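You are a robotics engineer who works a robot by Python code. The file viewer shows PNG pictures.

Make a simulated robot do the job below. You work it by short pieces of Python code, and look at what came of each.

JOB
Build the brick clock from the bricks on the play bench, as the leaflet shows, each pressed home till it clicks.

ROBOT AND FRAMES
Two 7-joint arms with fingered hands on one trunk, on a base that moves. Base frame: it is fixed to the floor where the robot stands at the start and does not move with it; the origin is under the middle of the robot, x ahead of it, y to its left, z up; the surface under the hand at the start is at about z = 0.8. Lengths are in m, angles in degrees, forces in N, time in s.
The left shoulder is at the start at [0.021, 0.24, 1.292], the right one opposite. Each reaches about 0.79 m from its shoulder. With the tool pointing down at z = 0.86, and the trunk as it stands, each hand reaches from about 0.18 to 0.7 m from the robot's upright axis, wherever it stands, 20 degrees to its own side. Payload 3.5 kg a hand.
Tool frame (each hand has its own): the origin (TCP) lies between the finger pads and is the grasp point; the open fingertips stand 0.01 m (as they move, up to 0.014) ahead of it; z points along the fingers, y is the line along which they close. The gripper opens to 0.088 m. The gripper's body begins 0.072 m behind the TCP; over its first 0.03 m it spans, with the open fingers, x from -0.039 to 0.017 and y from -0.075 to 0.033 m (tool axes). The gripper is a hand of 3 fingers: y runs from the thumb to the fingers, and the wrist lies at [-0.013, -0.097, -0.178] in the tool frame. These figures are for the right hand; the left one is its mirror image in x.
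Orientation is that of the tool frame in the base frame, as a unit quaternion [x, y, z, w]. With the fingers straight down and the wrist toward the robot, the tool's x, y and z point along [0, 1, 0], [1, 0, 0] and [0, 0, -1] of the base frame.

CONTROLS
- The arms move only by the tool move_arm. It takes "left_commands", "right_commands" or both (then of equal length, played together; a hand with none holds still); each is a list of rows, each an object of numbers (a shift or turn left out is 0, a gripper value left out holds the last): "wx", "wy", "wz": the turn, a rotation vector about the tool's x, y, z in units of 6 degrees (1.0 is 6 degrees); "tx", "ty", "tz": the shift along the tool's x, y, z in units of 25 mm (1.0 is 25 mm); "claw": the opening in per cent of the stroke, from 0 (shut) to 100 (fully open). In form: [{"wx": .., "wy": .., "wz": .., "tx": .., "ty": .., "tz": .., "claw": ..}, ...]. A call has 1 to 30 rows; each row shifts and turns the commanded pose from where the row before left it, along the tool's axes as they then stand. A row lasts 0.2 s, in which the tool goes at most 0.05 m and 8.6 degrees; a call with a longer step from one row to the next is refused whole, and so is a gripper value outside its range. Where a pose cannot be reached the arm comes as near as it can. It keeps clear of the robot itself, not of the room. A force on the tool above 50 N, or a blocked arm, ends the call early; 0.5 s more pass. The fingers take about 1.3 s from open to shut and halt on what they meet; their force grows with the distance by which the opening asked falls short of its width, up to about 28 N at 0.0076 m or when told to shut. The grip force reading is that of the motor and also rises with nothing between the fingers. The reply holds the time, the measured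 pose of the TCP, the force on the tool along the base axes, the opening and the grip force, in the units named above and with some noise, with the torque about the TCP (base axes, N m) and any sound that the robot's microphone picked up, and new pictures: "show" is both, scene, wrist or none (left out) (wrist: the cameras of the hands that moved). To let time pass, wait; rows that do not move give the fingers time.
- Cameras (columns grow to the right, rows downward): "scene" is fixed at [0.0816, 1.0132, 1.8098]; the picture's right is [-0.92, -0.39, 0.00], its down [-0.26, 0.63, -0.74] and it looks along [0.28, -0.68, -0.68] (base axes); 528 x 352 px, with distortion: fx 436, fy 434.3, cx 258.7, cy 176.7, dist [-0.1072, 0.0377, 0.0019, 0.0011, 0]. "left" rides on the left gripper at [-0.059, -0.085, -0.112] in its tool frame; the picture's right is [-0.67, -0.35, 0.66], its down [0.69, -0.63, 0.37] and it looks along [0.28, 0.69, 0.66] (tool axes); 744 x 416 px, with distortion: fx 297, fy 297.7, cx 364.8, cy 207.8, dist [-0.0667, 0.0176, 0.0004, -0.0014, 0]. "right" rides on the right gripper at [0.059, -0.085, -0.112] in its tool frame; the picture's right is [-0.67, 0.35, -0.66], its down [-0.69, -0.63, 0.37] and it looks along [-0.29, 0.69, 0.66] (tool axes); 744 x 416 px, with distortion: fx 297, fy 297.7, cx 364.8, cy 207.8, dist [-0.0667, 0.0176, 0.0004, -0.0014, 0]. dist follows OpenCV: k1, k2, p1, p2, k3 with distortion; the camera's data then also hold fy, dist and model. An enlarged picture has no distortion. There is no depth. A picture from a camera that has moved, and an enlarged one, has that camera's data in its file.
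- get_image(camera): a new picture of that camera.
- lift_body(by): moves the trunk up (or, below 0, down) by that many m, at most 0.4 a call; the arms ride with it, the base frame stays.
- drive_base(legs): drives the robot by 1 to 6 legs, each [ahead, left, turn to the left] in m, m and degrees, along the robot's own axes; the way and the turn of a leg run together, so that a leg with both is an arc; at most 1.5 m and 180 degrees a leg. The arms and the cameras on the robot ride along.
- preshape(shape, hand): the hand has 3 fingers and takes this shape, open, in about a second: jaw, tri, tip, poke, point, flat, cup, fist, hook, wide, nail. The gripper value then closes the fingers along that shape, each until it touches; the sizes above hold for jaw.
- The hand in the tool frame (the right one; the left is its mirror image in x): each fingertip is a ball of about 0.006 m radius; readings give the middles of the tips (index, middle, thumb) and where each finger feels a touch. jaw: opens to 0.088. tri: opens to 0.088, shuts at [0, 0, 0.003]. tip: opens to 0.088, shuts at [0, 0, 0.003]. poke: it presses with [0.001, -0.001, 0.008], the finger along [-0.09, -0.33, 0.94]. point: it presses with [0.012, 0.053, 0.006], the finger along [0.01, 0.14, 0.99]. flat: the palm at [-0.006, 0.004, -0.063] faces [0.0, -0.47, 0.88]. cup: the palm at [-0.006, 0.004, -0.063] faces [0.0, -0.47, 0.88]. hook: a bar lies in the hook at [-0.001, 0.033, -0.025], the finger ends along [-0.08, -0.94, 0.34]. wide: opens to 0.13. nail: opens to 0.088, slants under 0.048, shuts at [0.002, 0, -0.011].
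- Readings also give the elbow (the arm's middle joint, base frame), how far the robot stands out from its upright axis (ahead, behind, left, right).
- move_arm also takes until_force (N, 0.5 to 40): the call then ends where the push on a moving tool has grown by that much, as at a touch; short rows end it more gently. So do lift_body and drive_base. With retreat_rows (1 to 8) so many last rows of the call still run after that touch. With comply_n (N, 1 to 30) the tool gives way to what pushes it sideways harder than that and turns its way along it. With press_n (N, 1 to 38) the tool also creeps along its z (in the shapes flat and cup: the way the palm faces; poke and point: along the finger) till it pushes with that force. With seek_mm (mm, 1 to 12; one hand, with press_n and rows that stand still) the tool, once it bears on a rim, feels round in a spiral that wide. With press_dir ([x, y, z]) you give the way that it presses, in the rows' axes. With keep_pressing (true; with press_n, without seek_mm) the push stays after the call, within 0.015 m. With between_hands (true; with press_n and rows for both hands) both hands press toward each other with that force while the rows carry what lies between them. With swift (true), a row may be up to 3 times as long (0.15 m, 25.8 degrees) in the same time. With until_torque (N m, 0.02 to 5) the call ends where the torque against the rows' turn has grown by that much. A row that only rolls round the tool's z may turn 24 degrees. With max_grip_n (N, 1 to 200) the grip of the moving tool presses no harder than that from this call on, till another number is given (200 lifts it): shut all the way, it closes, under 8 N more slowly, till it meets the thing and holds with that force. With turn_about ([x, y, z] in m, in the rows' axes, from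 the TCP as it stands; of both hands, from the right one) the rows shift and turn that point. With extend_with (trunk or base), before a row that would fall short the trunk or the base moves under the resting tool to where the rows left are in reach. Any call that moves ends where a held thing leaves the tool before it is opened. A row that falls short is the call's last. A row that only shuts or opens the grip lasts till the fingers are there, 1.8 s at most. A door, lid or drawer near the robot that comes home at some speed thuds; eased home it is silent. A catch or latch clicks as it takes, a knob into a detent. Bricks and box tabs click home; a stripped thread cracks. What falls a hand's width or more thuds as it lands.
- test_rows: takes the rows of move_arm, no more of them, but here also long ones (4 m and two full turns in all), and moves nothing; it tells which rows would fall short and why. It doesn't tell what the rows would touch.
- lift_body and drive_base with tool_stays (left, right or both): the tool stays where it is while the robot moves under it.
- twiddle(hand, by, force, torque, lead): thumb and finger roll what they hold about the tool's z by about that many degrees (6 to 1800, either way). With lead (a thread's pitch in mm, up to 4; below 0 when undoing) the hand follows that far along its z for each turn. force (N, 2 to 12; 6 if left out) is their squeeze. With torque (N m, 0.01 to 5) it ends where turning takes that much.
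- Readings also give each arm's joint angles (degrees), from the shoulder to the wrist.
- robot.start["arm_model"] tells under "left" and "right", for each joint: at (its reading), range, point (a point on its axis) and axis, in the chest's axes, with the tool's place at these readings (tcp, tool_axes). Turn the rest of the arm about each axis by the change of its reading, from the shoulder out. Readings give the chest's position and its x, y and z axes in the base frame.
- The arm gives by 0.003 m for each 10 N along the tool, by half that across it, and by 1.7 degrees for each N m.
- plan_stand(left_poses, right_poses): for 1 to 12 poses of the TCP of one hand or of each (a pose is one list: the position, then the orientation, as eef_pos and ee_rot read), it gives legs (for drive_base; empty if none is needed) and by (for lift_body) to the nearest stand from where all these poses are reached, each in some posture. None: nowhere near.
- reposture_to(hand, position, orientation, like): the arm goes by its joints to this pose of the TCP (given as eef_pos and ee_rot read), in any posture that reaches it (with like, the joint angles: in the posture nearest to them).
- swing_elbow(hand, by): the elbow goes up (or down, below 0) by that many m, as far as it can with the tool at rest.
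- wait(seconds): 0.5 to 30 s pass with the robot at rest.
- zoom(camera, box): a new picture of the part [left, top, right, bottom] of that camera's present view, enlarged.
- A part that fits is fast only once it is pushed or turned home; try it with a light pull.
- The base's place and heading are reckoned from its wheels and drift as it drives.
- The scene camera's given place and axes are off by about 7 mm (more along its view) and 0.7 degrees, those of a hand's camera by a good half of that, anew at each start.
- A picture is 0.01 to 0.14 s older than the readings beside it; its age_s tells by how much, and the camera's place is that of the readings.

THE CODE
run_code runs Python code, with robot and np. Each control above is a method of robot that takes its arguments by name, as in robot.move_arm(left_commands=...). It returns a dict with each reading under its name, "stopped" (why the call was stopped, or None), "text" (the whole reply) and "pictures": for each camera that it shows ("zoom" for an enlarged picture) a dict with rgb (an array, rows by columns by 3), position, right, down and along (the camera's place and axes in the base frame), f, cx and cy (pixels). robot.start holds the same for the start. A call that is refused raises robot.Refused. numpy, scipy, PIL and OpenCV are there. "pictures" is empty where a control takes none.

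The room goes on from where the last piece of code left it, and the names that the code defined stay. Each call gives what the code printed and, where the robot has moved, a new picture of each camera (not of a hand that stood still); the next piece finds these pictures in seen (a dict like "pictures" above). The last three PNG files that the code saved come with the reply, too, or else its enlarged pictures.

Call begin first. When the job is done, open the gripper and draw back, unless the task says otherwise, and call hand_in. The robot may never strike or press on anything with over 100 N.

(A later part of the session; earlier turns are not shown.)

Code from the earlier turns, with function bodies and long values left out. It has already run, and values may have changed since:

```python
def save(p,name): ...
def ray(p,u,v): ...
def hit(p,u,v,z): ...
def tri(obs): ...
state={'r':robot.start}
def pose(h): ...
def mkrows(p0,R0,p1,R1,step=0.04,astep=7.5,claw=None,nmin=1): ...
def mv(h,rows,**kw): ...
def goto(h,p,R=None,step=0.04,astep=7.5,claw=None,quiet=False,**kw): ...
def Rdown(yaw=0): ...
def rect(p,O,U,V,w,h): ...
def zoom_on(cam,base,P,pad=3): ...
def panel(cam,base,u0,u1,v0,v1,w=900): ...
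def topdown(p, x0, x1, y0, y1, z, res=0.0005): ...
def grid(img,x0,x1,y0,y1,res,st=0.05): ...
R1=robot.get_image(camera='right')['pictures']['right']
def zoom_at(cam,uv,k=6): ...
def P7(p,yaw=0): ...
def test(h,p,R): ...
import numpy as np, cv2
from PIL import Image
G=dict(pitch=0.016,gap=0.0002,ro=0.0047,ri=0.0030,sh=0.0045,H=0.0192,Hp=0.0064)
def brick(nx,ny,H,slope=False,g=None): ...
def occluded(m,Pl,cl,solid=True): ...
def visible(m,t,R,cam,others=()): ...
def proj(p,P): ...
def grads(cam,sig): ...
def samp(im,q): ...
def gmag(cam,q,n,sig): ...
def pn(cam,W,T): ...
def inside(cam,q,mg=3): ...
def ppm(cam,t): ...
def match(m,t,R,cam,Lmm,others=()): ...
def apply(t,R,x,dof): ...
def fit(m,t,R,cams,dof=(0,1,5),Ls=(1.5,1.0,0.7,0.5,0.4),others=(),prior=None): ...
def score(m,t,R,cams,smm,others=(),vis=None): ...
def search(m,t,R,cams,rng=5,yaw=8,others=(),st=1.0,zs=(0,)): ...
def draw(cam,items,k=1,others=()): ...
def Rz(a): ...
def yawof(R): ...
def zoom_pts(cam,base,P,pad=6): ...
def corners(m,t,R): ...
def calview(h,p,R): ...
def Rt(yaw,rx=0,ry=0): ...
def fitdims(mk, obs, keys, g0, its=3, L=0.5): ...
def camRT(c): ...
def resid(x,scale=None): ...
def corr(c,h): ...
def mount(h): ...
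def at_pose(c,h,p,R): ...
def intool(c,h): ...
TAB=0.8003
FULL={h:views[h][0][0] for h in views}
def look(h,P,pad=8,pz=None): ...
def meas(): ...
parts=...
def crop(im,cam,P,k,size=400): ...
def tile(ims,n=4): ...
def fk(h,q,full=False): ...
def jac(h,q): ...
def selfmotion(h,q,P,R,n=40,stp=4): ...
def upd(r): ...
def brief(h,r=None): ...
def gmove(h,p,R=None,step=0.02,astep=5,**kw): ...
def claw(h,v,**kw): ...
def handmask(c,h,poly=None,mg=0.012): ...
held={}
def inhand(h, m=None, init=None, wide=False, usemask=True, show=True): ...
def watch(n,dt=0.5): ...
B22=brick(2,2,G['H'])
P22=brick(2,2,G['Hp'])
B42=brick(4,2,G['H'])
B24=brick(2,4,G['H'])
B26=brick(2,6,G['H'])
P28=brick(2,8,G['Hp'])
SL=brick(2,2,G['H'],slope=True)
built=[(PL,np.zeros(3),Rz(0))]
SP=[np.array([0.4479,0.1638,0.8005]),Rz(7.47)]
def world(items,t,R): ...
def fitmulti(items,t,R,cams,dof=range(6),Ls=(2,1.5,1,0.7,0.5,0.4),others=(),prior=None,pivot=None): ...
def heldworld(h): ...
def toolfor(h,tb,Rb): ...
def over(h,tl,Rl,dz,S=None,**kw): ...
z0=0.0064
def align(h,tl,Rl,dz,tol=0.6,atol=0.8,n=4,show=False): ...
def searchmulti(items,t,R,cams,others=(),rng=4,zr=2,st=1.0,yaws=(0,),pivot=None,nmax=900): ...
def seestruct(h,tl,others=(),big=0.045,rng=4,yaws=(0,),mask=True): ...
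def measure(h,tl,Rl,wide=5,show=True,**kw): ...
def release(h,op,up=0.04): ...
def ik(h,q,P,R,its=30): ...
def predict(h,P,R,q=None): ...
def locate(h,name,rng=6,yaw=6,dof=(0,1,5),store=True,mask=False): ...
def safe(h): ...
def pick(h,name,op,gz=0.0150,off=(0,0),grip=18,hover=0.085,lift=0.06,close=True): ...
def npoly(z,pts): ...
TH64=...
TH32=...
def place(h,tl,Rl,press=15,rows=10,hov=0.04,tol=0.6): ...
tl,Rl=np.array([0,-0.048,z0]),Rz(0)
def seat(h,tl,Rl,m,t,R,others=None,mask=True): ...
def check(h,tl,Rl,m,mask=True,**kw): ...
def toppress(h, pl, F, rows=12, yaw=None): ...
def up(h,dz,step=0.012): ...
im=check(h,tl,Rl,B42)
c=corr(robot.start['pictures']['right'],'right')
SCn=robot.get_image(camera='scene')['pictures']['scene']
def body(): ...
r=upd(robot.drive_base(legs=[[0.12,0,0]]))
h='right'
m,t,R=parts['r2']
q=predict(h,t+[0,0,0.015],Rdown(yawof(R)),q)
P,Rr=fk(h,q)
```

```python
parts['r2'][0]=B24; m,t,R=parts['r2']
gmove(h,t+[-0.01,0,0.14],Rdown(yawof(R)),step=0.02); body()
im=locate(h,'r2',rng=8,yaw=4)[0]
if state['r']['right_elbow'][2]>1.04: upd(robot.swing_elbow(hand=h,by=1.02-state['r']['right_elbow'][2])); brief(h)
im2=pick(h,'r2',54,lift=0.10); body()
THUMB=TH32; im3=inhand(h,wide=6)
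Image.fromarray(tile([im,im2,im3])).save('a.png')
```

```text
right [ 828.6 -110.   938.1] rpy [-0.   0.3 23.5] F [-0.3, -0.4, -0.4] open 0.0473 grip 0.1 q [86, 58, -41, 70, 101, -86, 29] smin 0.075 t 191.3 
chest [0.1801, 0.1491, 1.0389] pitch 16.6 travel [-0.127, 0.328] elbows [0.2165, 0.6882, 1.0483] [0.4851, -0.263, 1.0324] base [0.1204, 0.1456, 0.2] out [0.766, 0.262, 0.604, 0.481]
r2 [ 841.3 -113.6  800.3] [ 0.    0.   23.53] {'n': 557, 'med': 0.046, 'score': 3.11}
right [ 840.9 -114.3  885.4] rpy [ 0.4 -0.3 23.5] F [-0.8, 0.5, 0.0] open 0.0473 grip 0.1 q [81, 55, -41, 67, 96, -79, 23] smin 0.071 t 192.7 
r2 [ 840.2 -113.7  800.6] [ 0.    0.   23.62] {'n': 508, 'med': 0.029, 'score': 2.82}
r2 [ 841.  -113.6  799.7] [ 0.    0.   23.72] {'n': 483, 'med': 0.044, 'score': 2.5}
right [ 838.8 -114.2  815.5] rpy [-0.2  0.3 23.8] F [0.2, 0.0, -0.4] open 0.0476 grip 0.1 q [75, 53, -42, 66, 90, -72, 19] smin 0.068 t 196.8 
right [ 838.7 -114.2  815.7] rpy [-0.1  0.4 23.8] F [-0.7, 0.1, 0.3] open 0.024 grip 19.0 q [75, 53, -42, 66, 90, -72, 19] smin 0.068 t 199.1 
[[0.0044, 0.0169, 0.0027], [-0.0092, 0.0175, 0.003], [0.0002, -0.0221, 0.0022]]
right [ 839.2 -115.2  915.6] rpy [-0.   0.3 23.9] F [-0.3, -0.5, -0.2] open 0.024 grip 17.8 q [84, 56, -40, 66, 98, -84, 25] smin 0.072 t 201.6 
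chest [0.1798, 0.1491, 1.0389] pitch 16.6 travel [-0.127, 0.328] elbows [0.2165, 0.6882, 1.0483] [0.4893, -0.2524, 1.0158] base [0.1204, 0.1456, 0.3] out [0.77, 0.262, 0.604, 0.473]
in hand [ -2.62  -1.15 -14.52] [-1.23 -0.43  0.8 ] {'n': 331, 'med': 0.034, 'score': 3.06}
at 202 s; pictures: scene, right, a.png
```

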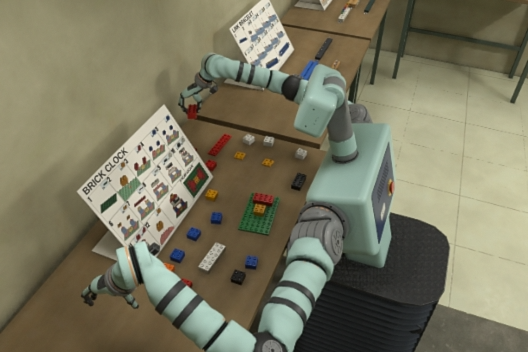

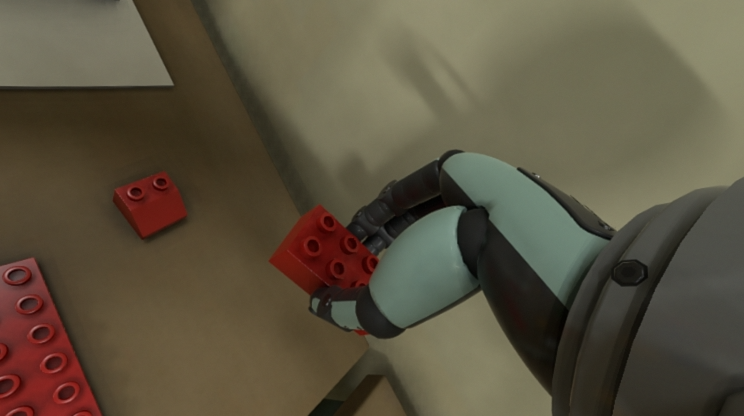

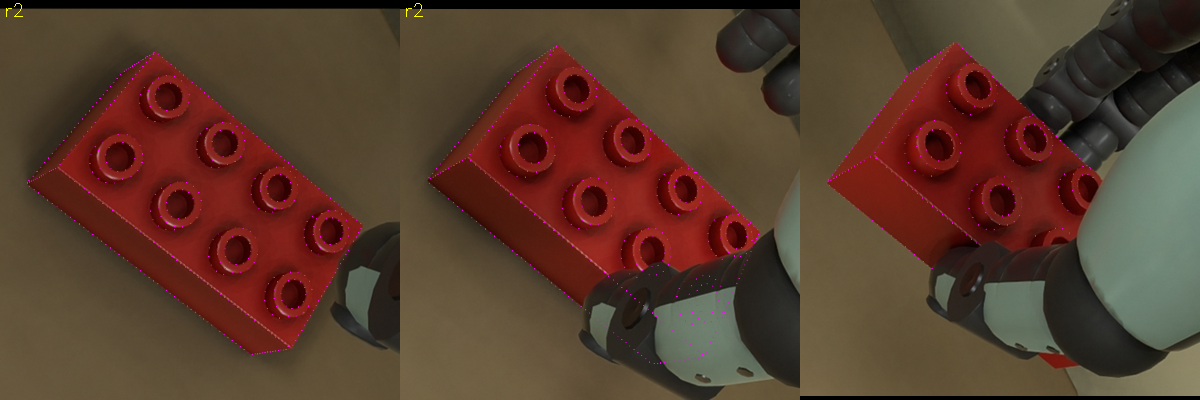

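```python
def putdown(h,name,xy,yaw,op):
    m=held[h][0]
    p,Rt_=toolfor(h,np.array([xy[0],xy[1],TAB+0.08]),Rz(yaw)); gmove(h,p,Rt_,step=0.025,astep=6); safe(h); body()
    q=predict(h,p-[0,0,0.08],Rt_)
    if abs(q[5])<38 or q[3]>141 or fk(h,q,True)[2][3][2]<0.89: raise RuntimeError('posture ahead')
    inhand(h,wide=4); p,Rt_=toolfor(h,np.array([xy[0],xy[1],TAB+0.006]),Rz(yaw)); gmove(h,p,Rt_,step=0.008)
    r=mv(h,[dict(tz=0.06)]*8,until_force=2.5); brief(h)
    if not r['stopped']: raise RuntimeError('no touch')
    hw=heldworld(h); parts[name]=[m,np.array([hw[1][0],hw[1][1],TAB]),Rz(yawof(hw[2]))]
    release(h,op,0.075)
    return locate(h,name,rng=4,yaw=4)[0]
gmove(h,[0.70,-0.08,0.93],Rdown(35),step=0.025)
im=putdown(h,'r2',(0.53,0.015),70,54); body()
m,t,R=parts['slR']; parts['slR'][0]=SL
gmove(h,[0.66,-0.05,0.93],Rdown(30),step=0.025,astep=6)
gmove(h,t+[-0.01,0,0.12],Rdown(yawof(R)),step=0.025); body()
im2=locate(h,'slR',rng=8,yaw=4)[0]
Image.fromarray(tile([im,im2])).save('a.png')
```

```text
right [699.4 -80.1 929.3] rpy [-0.1  0.2 34.7] F [-1.1, -1.0, 0.1] open 0.024 grip 18.2 q [73, 74, -36, 106, 107, -84, 38] smin 0.086 t 203.2 
right [528.9  17.8 894.7] rpy [ 1.8  0.3 69.5] F [0.0, 1.1, -0.1] open 0.0238 grip 18.2 q [65, 74, -33, 135, 115, -78, 27] smin 0.075 t 205.4 
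chest [0.1778, 0.1488, 1.039] pitch 16.5 travel [-0.127, 0.328] elbows [0.2202, 0.6925, 1.0453] [0.4003, -0.3381, 1.0079] base [0.1204, 0.1456, 0.3] out [0.522, 0.262, 0.604, 0.553]
predict [ 53.  69. -37. 134.  99. -74.  22.] smin 0.074 err 0.0000
in hand [ -2.36  -1.89 -14.63] [-0.5   0.2   2.68] {'n': 315, 'med': 0.033, 'score': 3.26}
right [529.8  17.2 821.5] rpy [ 0.2 -0.3 67.3] F [0.0, 0.7, -0.2] open 0.0237 grip 18.3 q [54, 71, -37, 136, 97, -73, 26] smin 0.071 t 207.8 
   >> stopped in row 7 (right hand): the force on the tool changed by as much as was asked; the commanded pose now lies on the row's line, as far along as the tool got
right [531.1  18.8 815.1] rpy [ 0.2 -0.3 67.3] F [0.2, -0.1, 0.9] open 0.0237 grip 18.1 q [53, 70, -38, 136, 95, -72, 25] smin 0.071 t 209.7 stopped in row 7 (right hand): the force on the tool changed by as much as was asked; the commanded pose now lies on the row's line, as far along as the tool got
right [530.3  18.3 814.4] rpy [ 0.2 -0.3 67.3] F [-0.3, -0.1, -0.1] open 0.0469 grip 0.0 q [53, 70, -38, 136, 95, -72, 25] smin 0.071 t 211.9 
right [530.4  17.5 888.2] rpy [ 0.2 -0.3 67.3] F [-0.2, -0.2, 0.9] open 0.0469 grip 0.2 q [64, 75, -34, 137, 110, -76, 30] smin 0.071 t 214.6 
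r2 [531.2  15.5 800.3] [ 0.    0.   68.22] {'n': 504, 'med': 0.066, 'score': 2.77}
chest [0.1776, 0.149, 1.039] pitch 16.5 travel [-0.125, 0.329] elbows [0.2202, 0.6925, 1.0453] [0.3999, -0.3412, 1.0085] base [0.1204, 0.1456, 0.3] out [0.522, 0.262, 0.604, 0.555]
right [658.6 -50.6 930. ] rpy [-0.1 -0.1 30. ] F [-0.6, -0.3, 0.5] open 0.0469 grip 0.0 q [75, 77, -40, 119, 102, -84, 54] smin 0.080 t 216.6 
right [788.7 -22.7 920.7] rpy [-0.2  0.  10.1] F [-0.5, 0.6, -0.6] open 0.0469 grip 0.0 q [88, 56, -50, 89, 89, -91, 67] smin 0.092 t 218.4 
chest [0.1782, 0.1491, 1.039] pitch 16.5 travel [-0.125, 0.329] elbows [0.2178, 0.6893, 1.0488] [0.4954, -0.2482, 1.0319] base [0.1204, 0.1456, 0.3] out [0.726, 0.262, 0.604, 0.469]
slR [800.8 -24.8 800.3] [ 0.    0.   10.24] {'n': 291, 'med': 0.092, 'score': 2.76}
at 218 s; pictures: scene, right, a.png
```

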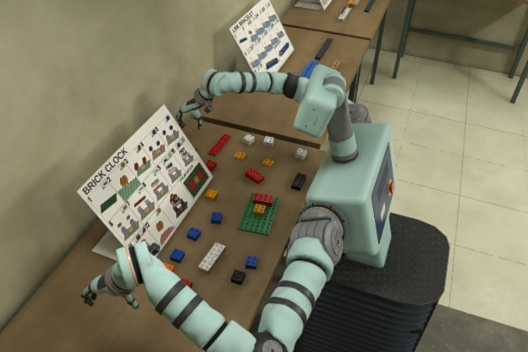

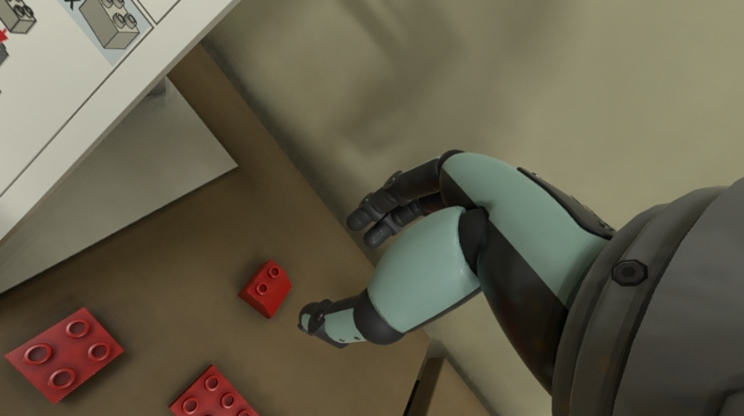

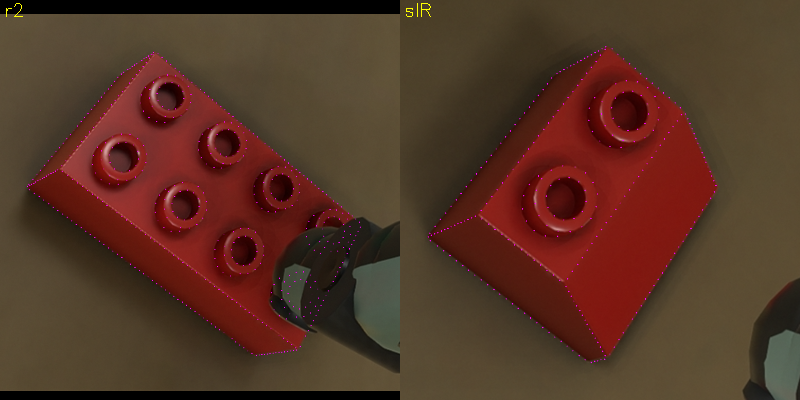

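```python
im,c,t,R=locate(h,'slR',rng=2,yaw=2)
G['ys']=0.0
g=fitdims(lambda g:brick(2,2,g['H'],slope=True,g=g),[[c,t,R]],['ys','hl'],G,its=1,L=0.7)
G['ys']=float(g['ys']);G['hl']=float(g['hl']); SL=brick(2,2,G['H'],slope=True); parts['slR'][0]=SL; parts['slL'][0]=SL
im=pick(h,'slR',54,gz=0.0135,off=(0,0.005),lift=0.07)
im2=inhand(h,wide=6)
Image.fromarray(tile([im,im2])).save('a.png')
```

```text
slR [800.8 -24.8 800.3] [ 0.    0.   10.24] {'n': 290, 'med': 0.089, 'score': 2.77}
{'ys': np.float64(-0.05), 'hl': np.float64(6.9)}
right [800.9 -20.7 886.5] rpy [-0.2 -0.1 10.1] F [-0.3, 0.0, 0.1] open 0.0469 grip 0.0 q [85, 54, -51, 86, 84, -87, 65] smin 0.089 t 219.7 
slR [800.7 -25.9 800.8] [ 0.    0.   10.07] {'n': 292, 'med': 0.039, 'score': 2.88}
slR [801.3 -25.8 799.2] [ 0.  0. 10.] {'n': 269, 'med': 0.04, 'score': 2.5}
right [801.8 -20.8 813.4] rpy [ 0.3 -0.2  9.6] F [0.3, -0.7, -0.1] open 0.0469 grip 0.1 q [78, 51, -52, 86, 75, -78, 64] smin 0.084 t 223.5 
right [801.8 -20.9 813.5] rpy [ 0.3 -0.2  9.6] F [0.2, -0.7, -0.3] open 0.0235 grip 17.8 q [78, 51, -52, 86, 75, -78, 64] smin 0.084 t 225.8 
[[0.0042, 0.0168, 0.0037], [-0.0092, 0.0173, 0.0027], [0.0006, -0.0214, 0.0024]]
right [802. -20. 883.] rpy [ 0.3 -0.2  9.6] F [0.0, 0.1, -0.2] open 0.0235 grip 18.0 q [84, 53, -50, 86, 84, -87, 65] smin 0.089 t 227.9 
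in hand [ -2.33  -4.86 -12.45] [-1.66 -0.14 -0.18] {'n': 204, 'med': 0.044, 'score': 2.8}
at 228 s; pictures: scene, right, a.png
```

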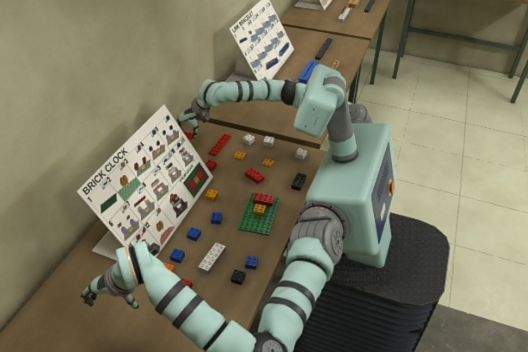

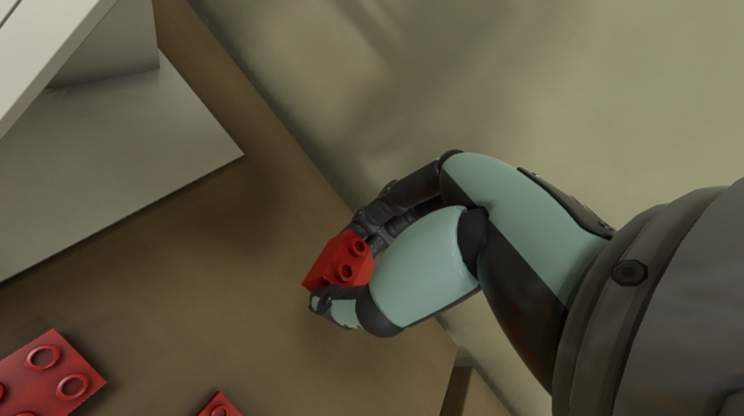

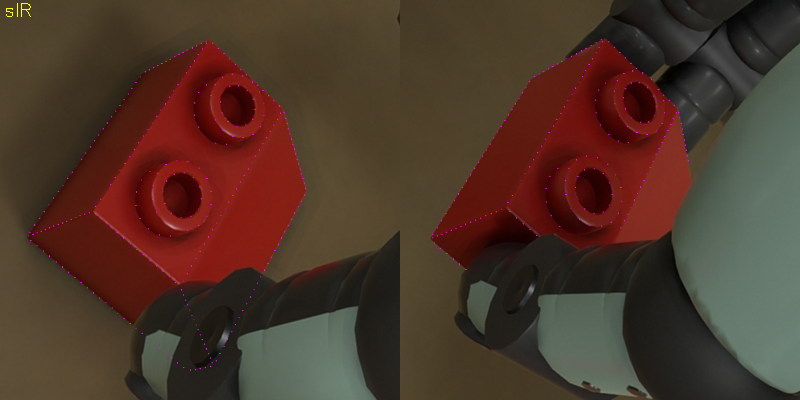

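```python
gmove(h,[0.64,-0.025,0.90],Rdown(8),step=0.025)
im=putdown(h,'slR',(0.605,0.045),5,54); body()
Image.fromarray(im).save('a.png')
```

```text
right [639.5 -26.3 899.6] rpy [0.2 0.1 8.1] F [-0.1, 1.0, 0.1] open 0.0229 grip 18.3 q [81, 73, -50, 128, 91, -98, 96] smin 0.073 t 230.0 
right [607.1  49.8 894.7] rpy [ 1.5 -0.1  5.7] F [-0.3, -0.3, -0.5] open 0.0229 grip 18.1 q [90, 61, -60, 132, 93, -110, 120] smin 0.071 t 231.4 
chest [0.1791, 0.1486, 1.0384] pitch 16.5 travel [-0.125, 0.329] elbows [0.2174, 0.6859, 1.0455] [0.4851, -0.2639, 1.0436] base [0.1204, 0.1456, 0.3] out [0.537, 0.262, 0.604, 0.473]
predict [  78.   57.  -64.  130.   76. -105.  118.] smin 0.069 err 0.0000
in hand [ -2.38  -4.77 -12.41] [-1.32  0.01 -0.51] {'n': 208, 'med': 0.036, 'score': 3.09}
right [606.6  49.9 817.5] rpy [1.5 0.3 5.2] F [-0.4, 0.1, -0.3] open 0.0226 grip 18.7 q [80, 57, -63, 131, 78, -107, 119] smin 0.068 t 233.8 
   >> stopped in row 5 (right hand): the force on the tool changed by as much as was asked; the commanded pose now lies on the row's line, as far along as the tool got
right [608.1  51.  812.4] rpy [1.5 0.2 5.2] F [0.3, -0.6, 1.8] open 0.0226 grip 18.1 q [79, 57, -64, 131, 77, -106, 119] smin 0.068 t 235.3 stopped in row 5 (right hand): the force on the tool changed by as much as was asked; the commanded pose now lies on the row's line, as far along as the tool got
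right [607.3  52.6 813.1] rpy [1.5 0.3 5.2] F [-0.5, 0.9, 0.0] open 0.0473 grip 0.0 q [79, 57, -64, 131, 77, -106, 119] smin 0.068 t 237.5 
right [606.6  51.9 888.5] rpy [1.5 0.1 5.1] F [0.2, 0.7, 0.3] open 0.0474 grip 0.1 q [90, 60, -60, 132, 93, -111, 120] smin 0.071 t 240.4 
slR [605.2  47.4 800.3] [0.   0.   5.31] {'n': 293, 'med': 0.053, 'score': 2.98}
chest [0.1799, 0.1492, 1.0366] pitch 16.6 travel [-0.124, 0.331] elbows [0.2189, 0.6902, 1.0436] [0.4866, -0.2626, 1.0398] base [0.1204, 0.1456, 0.3] out [0.544, 0.262, 0.604, 0.471]
at 240 s; pictures: scene, right, a.png
```

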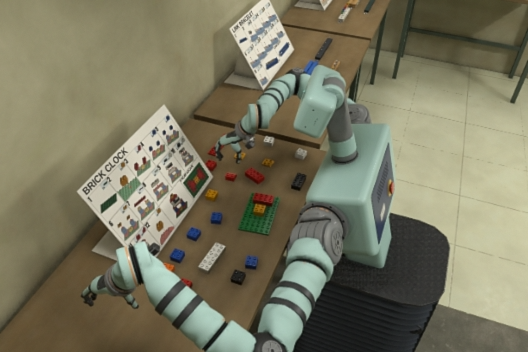

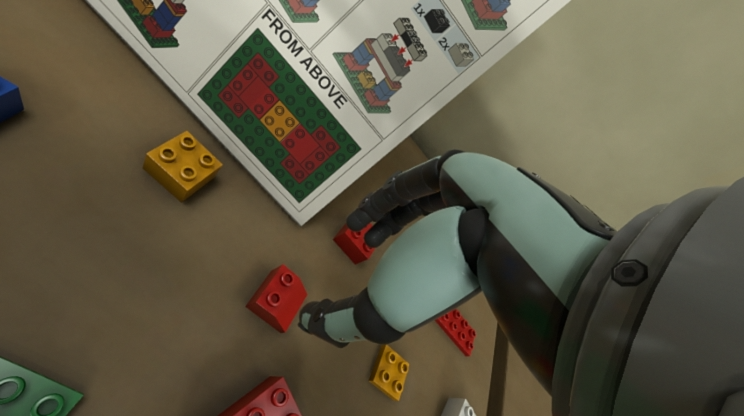

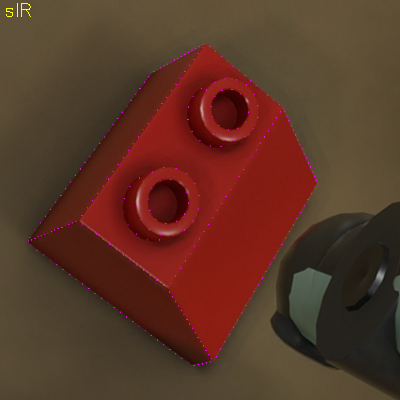

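```python
gmove(h,[0.61,-0.08,0.93],Rdown(0),step=0.025)
upd(robot.lift_body(by=0.15)); body()
r=upd(robot.drive_base(legs=[[-0.12,0,0]])); body(); brief('left'); brief('right')
def lower_elbow(h,zmin=0.98):
    q=state['r'][h+'_joint angles']; P,R=fk(h,q); S=selfmotion(h,q,P,R,n=25,stp=6)
    S=[s for s in S if -35<s[0][2]<15 and s[0][1]>0] or S
    zt=max(zmin,min(s[2][2] for s in S)+0.005); d=zt-state['r'][h+'_elbow'][2]
    if d<-0.015: upd(robot.swing_elbow(hand=h,by=float(d)))
    brief(h); print('elbow',state['r'][h+'_elbow'])
gmove('left',[0.44,0.48,1.05],Rdown(0),step=0.035); lower_elbow('left')
gmove('right',[0.48,0.04,0.95],Rdown(0),step=0.03); lower_elbow('right')
t,R,info,c,c2=seestruct(h,np.zeros(3),rng=7,yaws=(-1,0,1)); print(t,R.as_euler('xyz',degrees=True),info)
SP[0]=t.copy();SP[1]=Rz(yawof(R))
m,t,R=parts['r2']; parts['r2']=[B42,t,R*Rz(-90)]
im=locate(h,'r2',rng=7,yaw=3)[0]; Image.fromarray(im).save('a.png')
```

```text
right [609.8 -80.1 930.5] rpy [0.1 0.6 0.2] F [0.6, -0.1, -0.5] open 0.0474 grip 0.0 q [82, 87, -48, 134, 100, -97, 100] smin 0.063 t 242.0 
chest [0.12, 0.1478, 1.1985] pitch 5.2 travel [-0.274, 0.181] elbows [0.1948, 0.6652, 1.3021] [0.3507, -0.332, 1.2339] base [0.1203, 0.1456, 0.3] out [0.548, 0.262, 0.595, 0.543]
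chest [-0.0012, 0.1485, 1.1983] pitch 5.1 travel [-0.274, 0.18] elbows [0.0738, 0.6694, 1.3065] [0.2334, -0.333, 1.2355] base [0.0053, 0.1488, -0.1] out [0.547, 0.23, 0.595, 0.543]
left [ 459.3  680.3 1129.4] rpy [-0.4 -0.  15.1] F [-0.5, 0.5, -0.4] open 0.0878 grip 0.1 q [-4, 111, 10, 94, 114, -64, 43] smin 0.021 t 246.2 
right [ 490.8  -80.9 1079.8] rpy [0.1 0.1 0.2] F [-0.9, -0.8, -0.1] open 0.0474 grip 0.0 q [74, 76, -56, 121, 92, -92, 92] smin 0.079 t 246.2 
left [ 439.7  479.8 1050.1] rpy [-0.2 -0.  -0.2] F [0.2, -0.2, -0.1] open 0.0878 grip 0.0 q [-24, 132, 17, 123, 85, -36, 76] smin 0.043 t 248.8 
left [ 439.7  479.8 1050.1] rpy [-0.2 -0.  -0.2] F [0.2, -0.2, -0.1] open 0.0878 grip 0.0 q [-24, 132, 17, 123, 85, -36, 76] smin 0.043 t 248.8 
elbow [0.1237, 0.6123, 1.3778]
right [480.3  41.8 949.3] rpy [-0.1 -0.1  0.2] F [-0.6, 0.3, 0.6] open 0.0474 grip 0.1 q [69, 51, -69, 118, 70, -99, 114] smin 0.078 t 250.6 
right [479.6  40.8 951. ] rpy [0.2 0.1 0.3] F [-0.4, 0.2, -0.7] open 0.0474 grip 0.0 q [38, 22, -28, 117, 60, -129, 91] smin 0.067 t 251.8 
elbow [0.2411, -0.165, 0.9729]
[0.4503 0.1625 0.8002] [-0.0721 -0.0107  8.5297] {'n': 4428, 'med': 0.095}
r2 [531.3  15.3 800.3] [  0.    0.  -21.8] {'n': 539, 'med': 0.066, 'score': 3.22}
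at 252 s; pictures: scene, right, left, a.png
```

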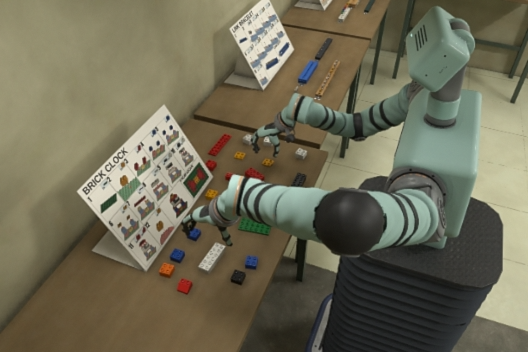

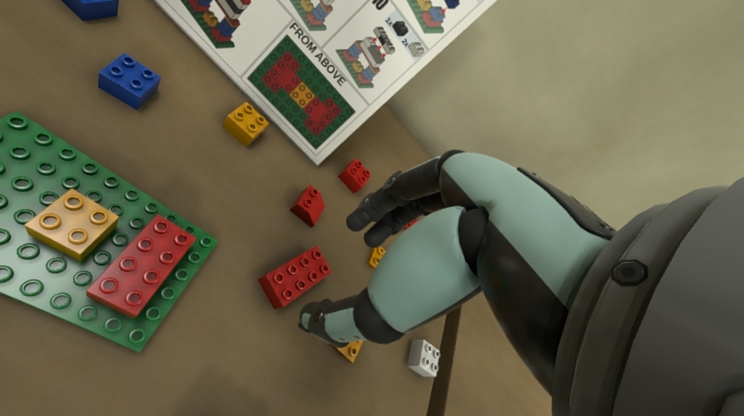

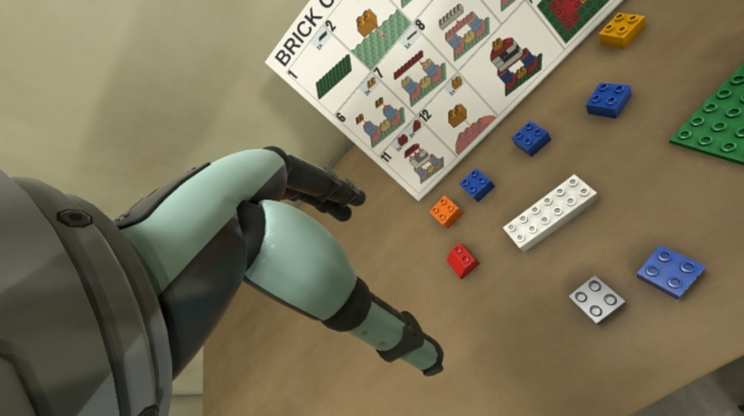

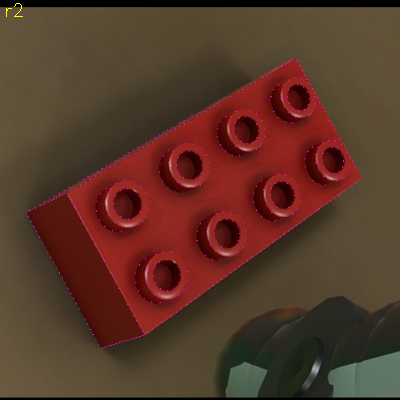

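```python
for i in range(3):
    d=1.02-state['r']['left_elbow'][2]
    if d>-0.03: break
    upd(robot.swing_elbow(hand='left',by=float(max(d,-0.2)))); brief('left'); print(state['r']['left_elbow'])
print(test('right',SP[1].apply([0,0.048,0.022])+SP[0],Rdown(8.5)))
```

```text
>> left hand out of reach, approached as far as the arm can: row 1
left [ 439.4  479.9 1049.6] rpy [-0.2 -0.  -0.2] F [0.0, 0.4, -0.5] open 0.0878 grip 0.0 q [-65, 120, 65, 121, 86, -55, 73] smin 0.063 t 253.2 
[0.1175, 0.6528, 1.3098]
   >> left hand out of reach, approached as far as the arm can: row 1
left [ 440.1  479.7 1050.6] rpy [-0.3 -0.2 -0.2] F [0.2, -0.1, 1.0] open 0.0878 grip 0.1 q [-64, 120, 65, 121, 86, -55, 73] smin 0.063 t 253.7 
[0.1156, 0.6542, 1.3129]
   >> left hand out of reach, approached as far as the arm can: row 1
left [ 440.3  479.7 1050.5] rpy [-0.3 -0.2 -0.2] F [0.7, 0.2, 0.3] open 0.0878 grip 0.0 q [-64, 120, 65, 121, 86, -55, 73] smin 0.063 t 254.2 
[0.1156, 0.6542, 1.3129]
every row is in reach
right fingertips at the last pose, as now bent (base frame): [[0.471, 0.218, 0.82], [0.474, 0.203, 0.821], [0.414, 0.204, 0.821]]
at 254 s; pictures: scene
```

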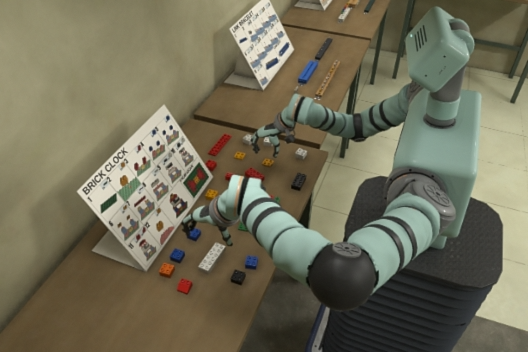

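```python
q0=np.array(state['r']['left_joint angles']); Pn=np.array([0.44,0.50,1.06])
qn,e=ik('left',[15,35,-8,120,59,-110,62],Pn,Rdown(0),80); print(qn.round(0),e)
for s in np.linspace(0,1,7):
    P,R,pts,ax=fk('left',q0+(qn-q0)*s,True); print(P.round(3),pts[3].round(3),pts[5].round(3))
r=upd(robot.reposture_to(hand='left',position=[float(x) for x in Pn],orientation=[float(x) for x in Rdown(0).as_quat()],like=[float(x) for x in qn])); brief('left'); print(r['left_elbow'])
```

```text
[  25.   54.   10.  125.   98. -128.   74.] 9.530681450424839e-05
[0.438 0.479 1.053] [0.117 0.653 1.311] [0.341 0.492 1.23 ]
[0.424 0.558 1.09 ] [0.066 0.671 1.296] [0.317 0.538 1.261]
[0.401 0.61  1.101] [0.031 0.685 1.255] [0.295 0.573 1.271]
[0.385 0.629 1.09 ] [0.022 0.691 1.196] [0.284 0.592 1.262]
[0.388 0.614 1.068] [0.044 0.685 1.132] [0.291 0.591 1.245]
[0.41  0.569 1.054] [0.093 0.663 1.079] [0.314 0.565 1.233]
[0.44 0.5  1.06] [0.161 0.625 1.046] [0.343 0.513 1.238]
left [ 440.   500.6 1060.4] rpy [-0.1  0.1  0.3] F [0.1, 0.7, 0.6] open 0.0878 grip 0.0 q [24, 60, 8, 125, 97, -121, 73] smin 0.077 t 257.5 
[0.1474, 0.6417, 1.0706]
at 257 s; pictures: scene, left
```

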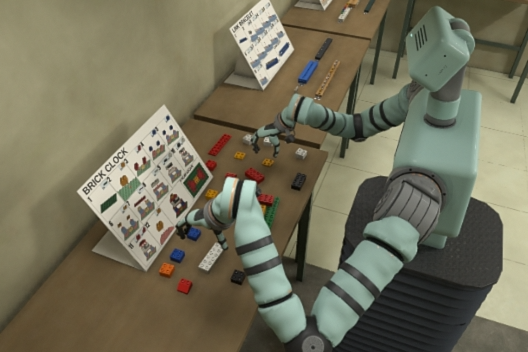

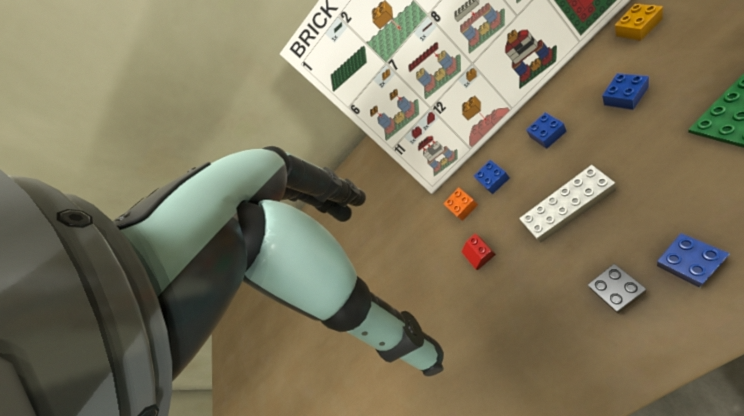

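```python
h='right'; m,t,R=parts['r2']
claw(h,90)
gmove(h,t+[0,0,0.12],Rdown(yawof(R)),step=0.03)
pick(h,'r2',90,gz=0.016,lift=0.08)
THUMB=TH64; inhand(h,wide=6)
tl,Rl=np.array([0,0.048,z0]),Rz(0)
over(h,tl,Rl,0.07,step=0.025); inhand(h,wide=4)
M=place(h,tl,Rl,press=10,rows=6)
Image.fromarray(M['im2']).save('a.png')
```

```text
right [529.7  16.1 921.9] rpy [  0.1  -0.1 -21.9] F [0.2, 0.0, 0.3] open 0.0803 grip 0.1 q [41, 18, -27, 102, 48, -129, 103] smin 0.084 t 259.7 
right [531.8  15.3 883.9] rpy [  0.    0.  -21.9] F [-0.4, -0.2, -0.3] open 0.0803 grip 0.1 q [39, 20, -32, 98, 44, -120, 102] smin 0.091 t 261.0 
r2 [531.   18.9 799.3] [  0.     0.   -21.79] {'n': 556, 'med': 0.058, 'score': 3.12}
r2 [531.5  17.5 799.1] [  0.     0.   -21.83] {'n': 515, 'med': 0.056, 'score': 2.81}
right [531.9  16.9 814.7] rpy [  0.    0.  -21.9] F [-0.2, -0.3, -0.3] open 0.0803 grip 0.0 q [37, 21, -39, 90, 36, -105, 101] smin 0.102 t 265.0 
right [532.1  17.2 815.1] rpy [ -0.1  -0.1 -21.9] F [0.2, -0.5, -0.5] open 0.0579 grip 18.4 q [37, 21, -39, 90, 36, -105, 101] smin 0.102 t 267.3 
[[0.0053, 0.0361, 0.0033], [-0.0092, 0.0352, 0.0028], [0.0004, -0.0363, 0.0031]]
right [532.9  18.5 896.2] rpy [ -0.1  -0.1 -21.9] F [-0.1, -0.7, -0.6] open 0.0579 grip 17.7 q [40, 19, -31, 99, 45, -123, 102] smin 0.090 t 269.9 
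in hand [ -0.6    0.17 -15.81] [-0.68 -0.09 -0.61] {'n': 397, 'med': 0.036, 'score': 2.99}
right [443.7 207.6 891.7] rpy [0.8 0.5 9.3] F [0.0, -0.4, -0.5] open 0.0579 grip 18.2 q [48, 10, -53, 101, 49, -115, 99] smin 0.087 t 272.2 
in hand [ -0.82   0.34 -15.55] [-0.64  0.03 -0.69] {'n': 398, 'med': 0.044, 'score': 3.02}
right [443.5 210.5 861.9] rpy [0.9 0.2 9.2] F [0.2, 0.0, 0.0] open 0.0579 grip 18.0 q [48, 11, -57, 98, 44, -108, 98] smin 0.092 t 273.2 
  OFFSET [ 0.87 -2.08 11.97] [ 0.14 -0.3   0.09]
  OFFSET [-0.55 -0.16  7.73] [ 0.02  0.29 -0.34]
   >> stopped in row 7 (right hand): the force on the tool changed by as much as was asked; the commanded pose now lies on the row's line, as far along as the tool got
  OFFSET [-0.09 -0.18  3.53] [0.26 0.21 0.34]
right [443.3 212.1 824.5] rpy [ 0.4 -0.1  9.1] F [2.0, 1.2, 8.6] open 0.0557 grip 18.4 q [47, 11, -61, 93, 39, -100, 97] smin 0.098 t 278.8 
in hand [ -1.13   0.86 -14.48] [-0.59  0.09 -0.94] {'n': 397, 'med': 0.042, 'score': 3.12}
struct [449.  165.4 800.6] [-0.07 -0.13  8.2 ] {'n': 1758, 'med': 0.052}
  OFFSET [-0.04 -0.05  3.12] [-0.13  0.11 -0.05]
at 279 s; pictures: scene, right, a.png
```

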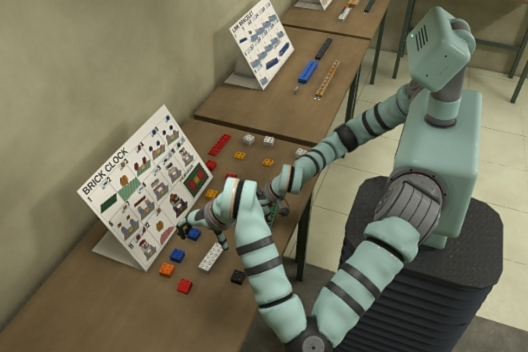

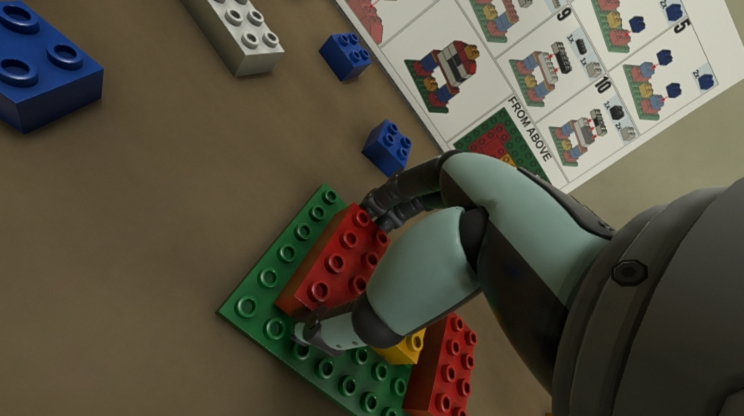

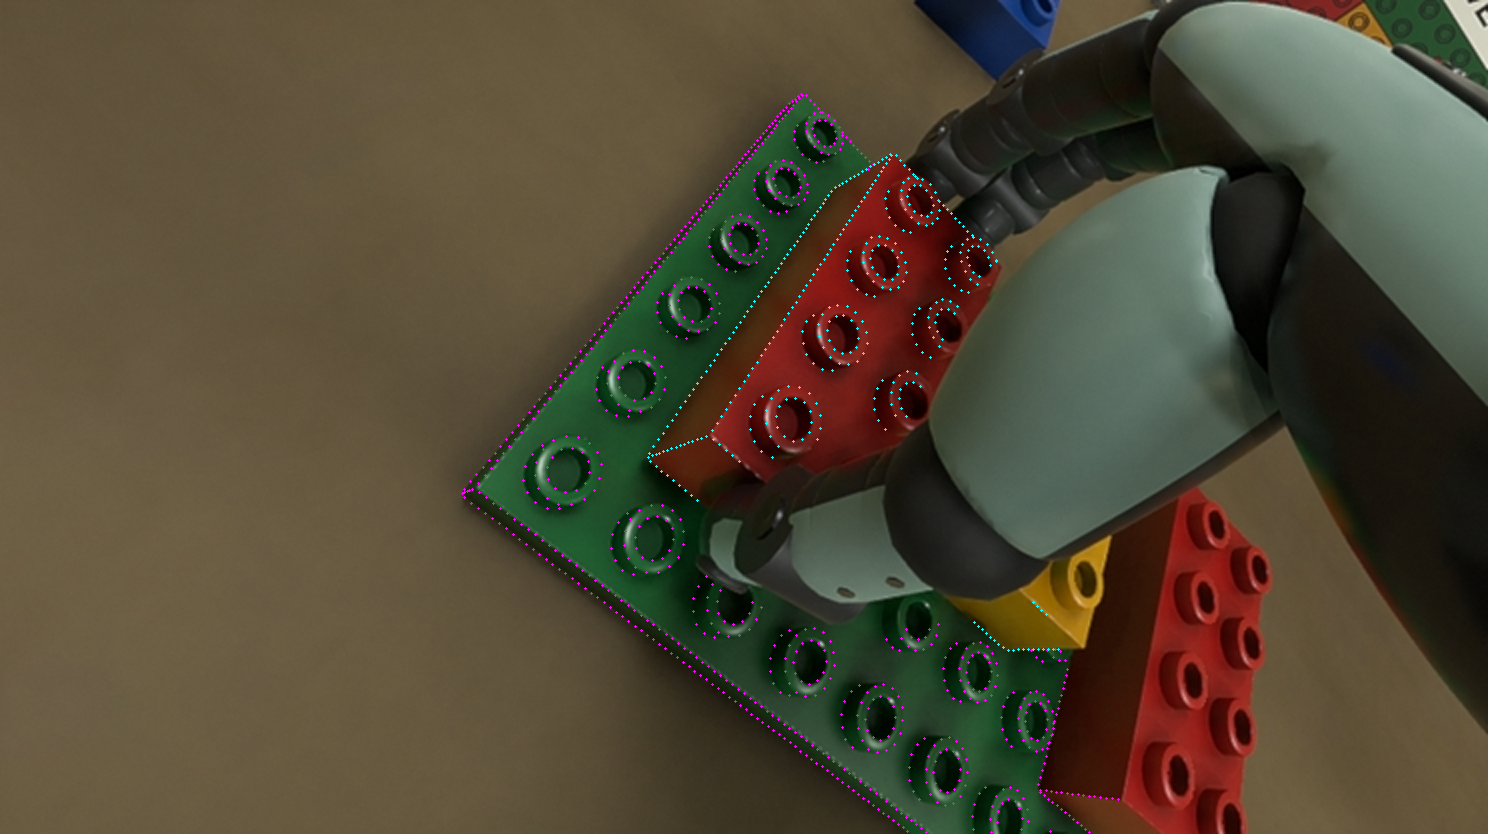

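```python
def nfull(pts):
    c=FULL['right']; K=np.array([[c['f'],0,c['cx']],[0,c['fy'],c['cy']],[0,0,1]])
    return cv2.undistortPoints(np.array(pts,float)[:,None],K,np.array(c['dist']))[:,0]
outer=nfull([(455,150),(520,165),(610,222),(744,180),(760,430),(548,430),(550,395),(515,355),(484,296),(410,335)])
TH32=np.concatenate([TH32[:6],nfull([(370,283),(372,265),(395,238)]),nfull([(372,246),(340,224),(338,210),(385,180),(430,158)]),outer,nfull([(385,340),(352,331),(325,322)])])
TH64=np.concatenate([TH64[:9],nfull([(392,238),(370,215),(360,202),(385,182),(430,158)]),outer,nfull([(385,348),(345,353),(312,345)])])
# keep the held brick's far edge out of the mask: fingers only behind it
TH32i=np.concatenate([TH32[:9],nfull([(440,210)]),outer,TH32[-3:]]); TH64i=np.concatenate([TH64[:10],nfull([(440,210)]),outer,TH64[-3:]])
THUMB=TH64i
release(h,86,0.035)
claw(h,0,max_grip_n=18)
ok=toppress(h,tl+[0,0,0.0192+0.0045+0.003],26)
up(h,0.055); THUMB=TH32i
im=check(h,tl,Rl,B42); Image.fromarray(im).save('a.png')
```

```text
eased [1.67, 0.82, 9.26] [-0.5, -0.2, 4.2]
right [444.8 211.2 824.6] rpy [0.3 0.3 8.9] F [-0.3, 0.5, 0.6] open 0.0762 grip 0.0 q [47, 11, -60, 93, 39, -101, 97] smin 0.098 t 282.5 
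right [444.9 211.1 860.2] rpy [0.3 0.3 8.9] F [-0.1, 0.9, -0.4] open 0.0762 grip 0.0 q [47, 10, -56, 97, 43, -109, 97] smin 0.093 t 284.6 
   >> stopped in row 7 (right hand): the force on the tool changed by as much as was asked; the commanded pose now lies on the row's line, as far along as the tool got
right [442.6 214.  839.9] rpy [0.  0.3 8.4] F [-0.7, -0.1, -0.1] open 0.0 grip 12.0 q [47, 10, -59, 94, 41, -106, 98] smin 0.096 t 291.5 stopped in row 7 (right hand): the force on the tool changed by as much as was asked; the commanded pose now lies on the row's line, as far along as the tool got
   >> heard: click
right [443.4 214.2 835.8] rpy [-0.  -0.5  8.6] F [4.1, 1.7, 26.7] open 0.0 grip 5.1 q [47, 10, -59, 93, 39, -103, 97] smin 0.097 t 294.1 
[[0.0048, -0.001, 0.0025], [-0.0086, -0.002, 0.002], [-0.0018, -0.0033, 0.0017]] [None, [-0.0087, -0.0016, 0.0049], None]
right [444.5 214.3 891. ] rpy [ 0.2 -0.4  8.9] F [-0.4, -0.7, 0.1] open 0.0 grip 17.8 q [48, 8, -53, 100, 47, -116, 98] smin 0.089 t 296.9 
struct [449.1 165.  799.8] [-0.04 -0.11  7.77] {'n': 3150, 'med': 0.075}
SEAT [ 0.03 -0.06  0.17] [-0.06 -0.12 -0.12] {'n': 528, 'med': 0.042, 'score': 3.28}
at 297 s; pictures: scene, right, a.png
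```

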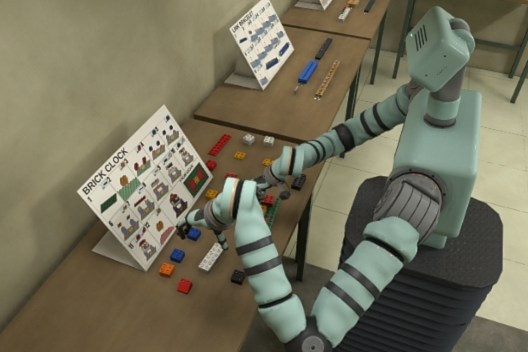

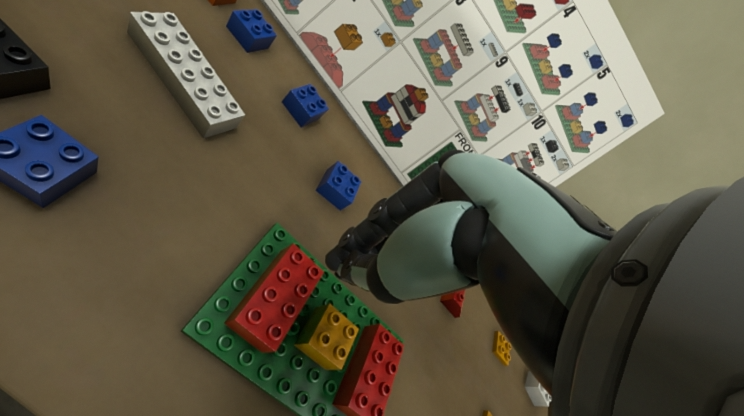

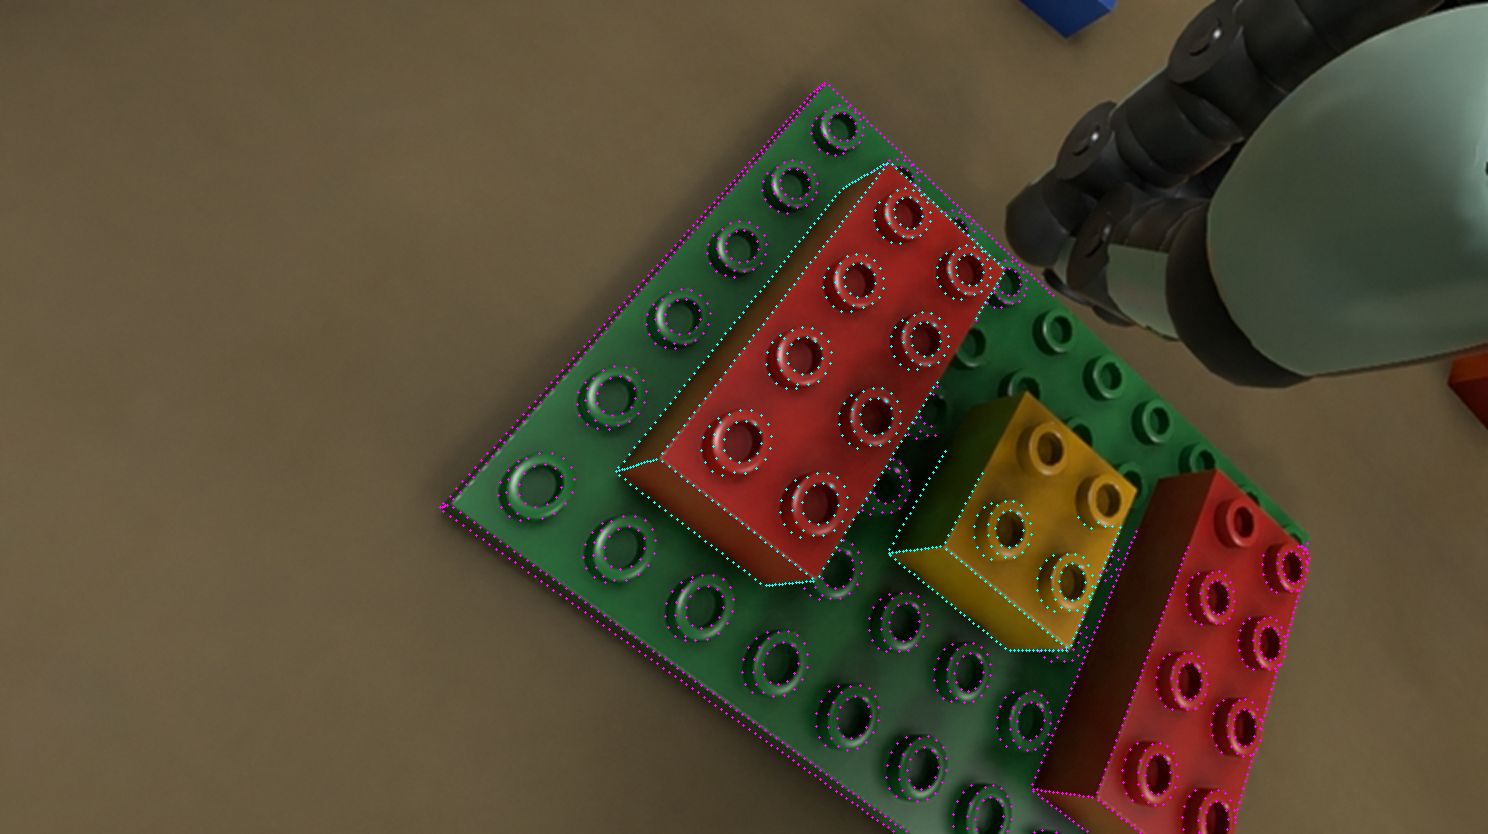

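```python
built.append((B42,tl,Rl))
claw('right',54)
gmove('right',[0.45,0.10,0.96],Rdown(5),step=0.03); gmove('right',[0.46,-0.14,1.0],Rdown(0),step=0.035)
h='left'; claw(h,54)
gmove(h,[0.45,0.42,0.96],Rdown(0),step=0.03); lower_elbow(h)
for n,m in dict(b1=B22,b2=B22,b3=B22,b4=B22,k22=B22,w26=B26,slL=SL,y1=B22,y2=B22,w1=B22,w2=B22,w3=B22,r22=B22,k24=B24,yp1=P22,yp2=P22,r28=P28).items(): parts[n][0]=m
parts['or'][0]=B22
ims=[]
for n in ['b1','b2','b3','b4','k22','w26','slL','or']:
    try: ims.append(locate(h,n,rng=9,yaw=6)[0])
    except RuntimeError as e: print(e); ims.append(np.array(Image.open('err.png')))
Image.fromarray(tile(ims)).save('a.png')
```

```text
right [448.4  98.5 963.4] rpy [-0.2  0.1  5.3] F [0.7, -0.3, -0.9] open 0.0468 grip 0.1 q [46, 22, -40, 119, 68, -135, 105] smin 0.059 t 299.7 
right [ 458.8 -138.9  998.8] rpy [0.5 0.  0. ] F [0.6, 0.0, -1.2] open 0.0468 grip 0.0 q [26, 52, -7, 126, 81, -116, 77] smin 0.070 t 301.6 
left [449.8 420.  960.2] rpy [0.  0.  0.3] F [0.0, -0.1, 0.4] open 0.0466 grip 0.0 q [22, 44, -9, 127, 72, -116, 74] smin 0.068 t 305.4 
left [449.8 420.  960.2] rpy [0.  0.  0.3] F [0.0, -0.1, 0.4] open 0.0466 grip 0.0 q [22, 44, -9, 127, 72, -116, 74] smin 0.068 t 305.4 
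elbow [0.1587, 0.5857, 0.9948]
b1 [565.5 239.3 800.3] [ 0.    0.   16.65] {'n': 336, 'med': 0.056, 'score': 3.29}
b2 [599.2 323.4 800.3] [ 0.    0.   -0.88] {'n': 330, 'med': 0.072, 'score': 3.17}
b3 [603.  413.2 800.3] [0.  0.  1.5] {'n': 330, 'med': 0.061, 'score': 3.21}
b4 [397.2 351.3 800.3] [ 0.    0.   13.13] {'n': 287, 'med': 0.102, 'score': 3.14}
k22 [411.  410.9 800.3] [0.   0.   2.63] {'n': 334, 'med': 0.091, 'score': 2.61}
w26 [506.6 380.9 800.3] [ 0.    0.   -4.07] {'n': 726, 'med': 0.078, 'score': 3.14}
slL [532.5 494.3 800.3] [   0.      0.   -178.03] {'n': 279, 'med': 0.047, 'score': 2.78}
or [603.7 469.2 800.3] [0.   0.   5.78] {'n': 271, 'med': 0.053, 'score': 2.62}
at 305 s; pictures: scene, right, left, a.png
```

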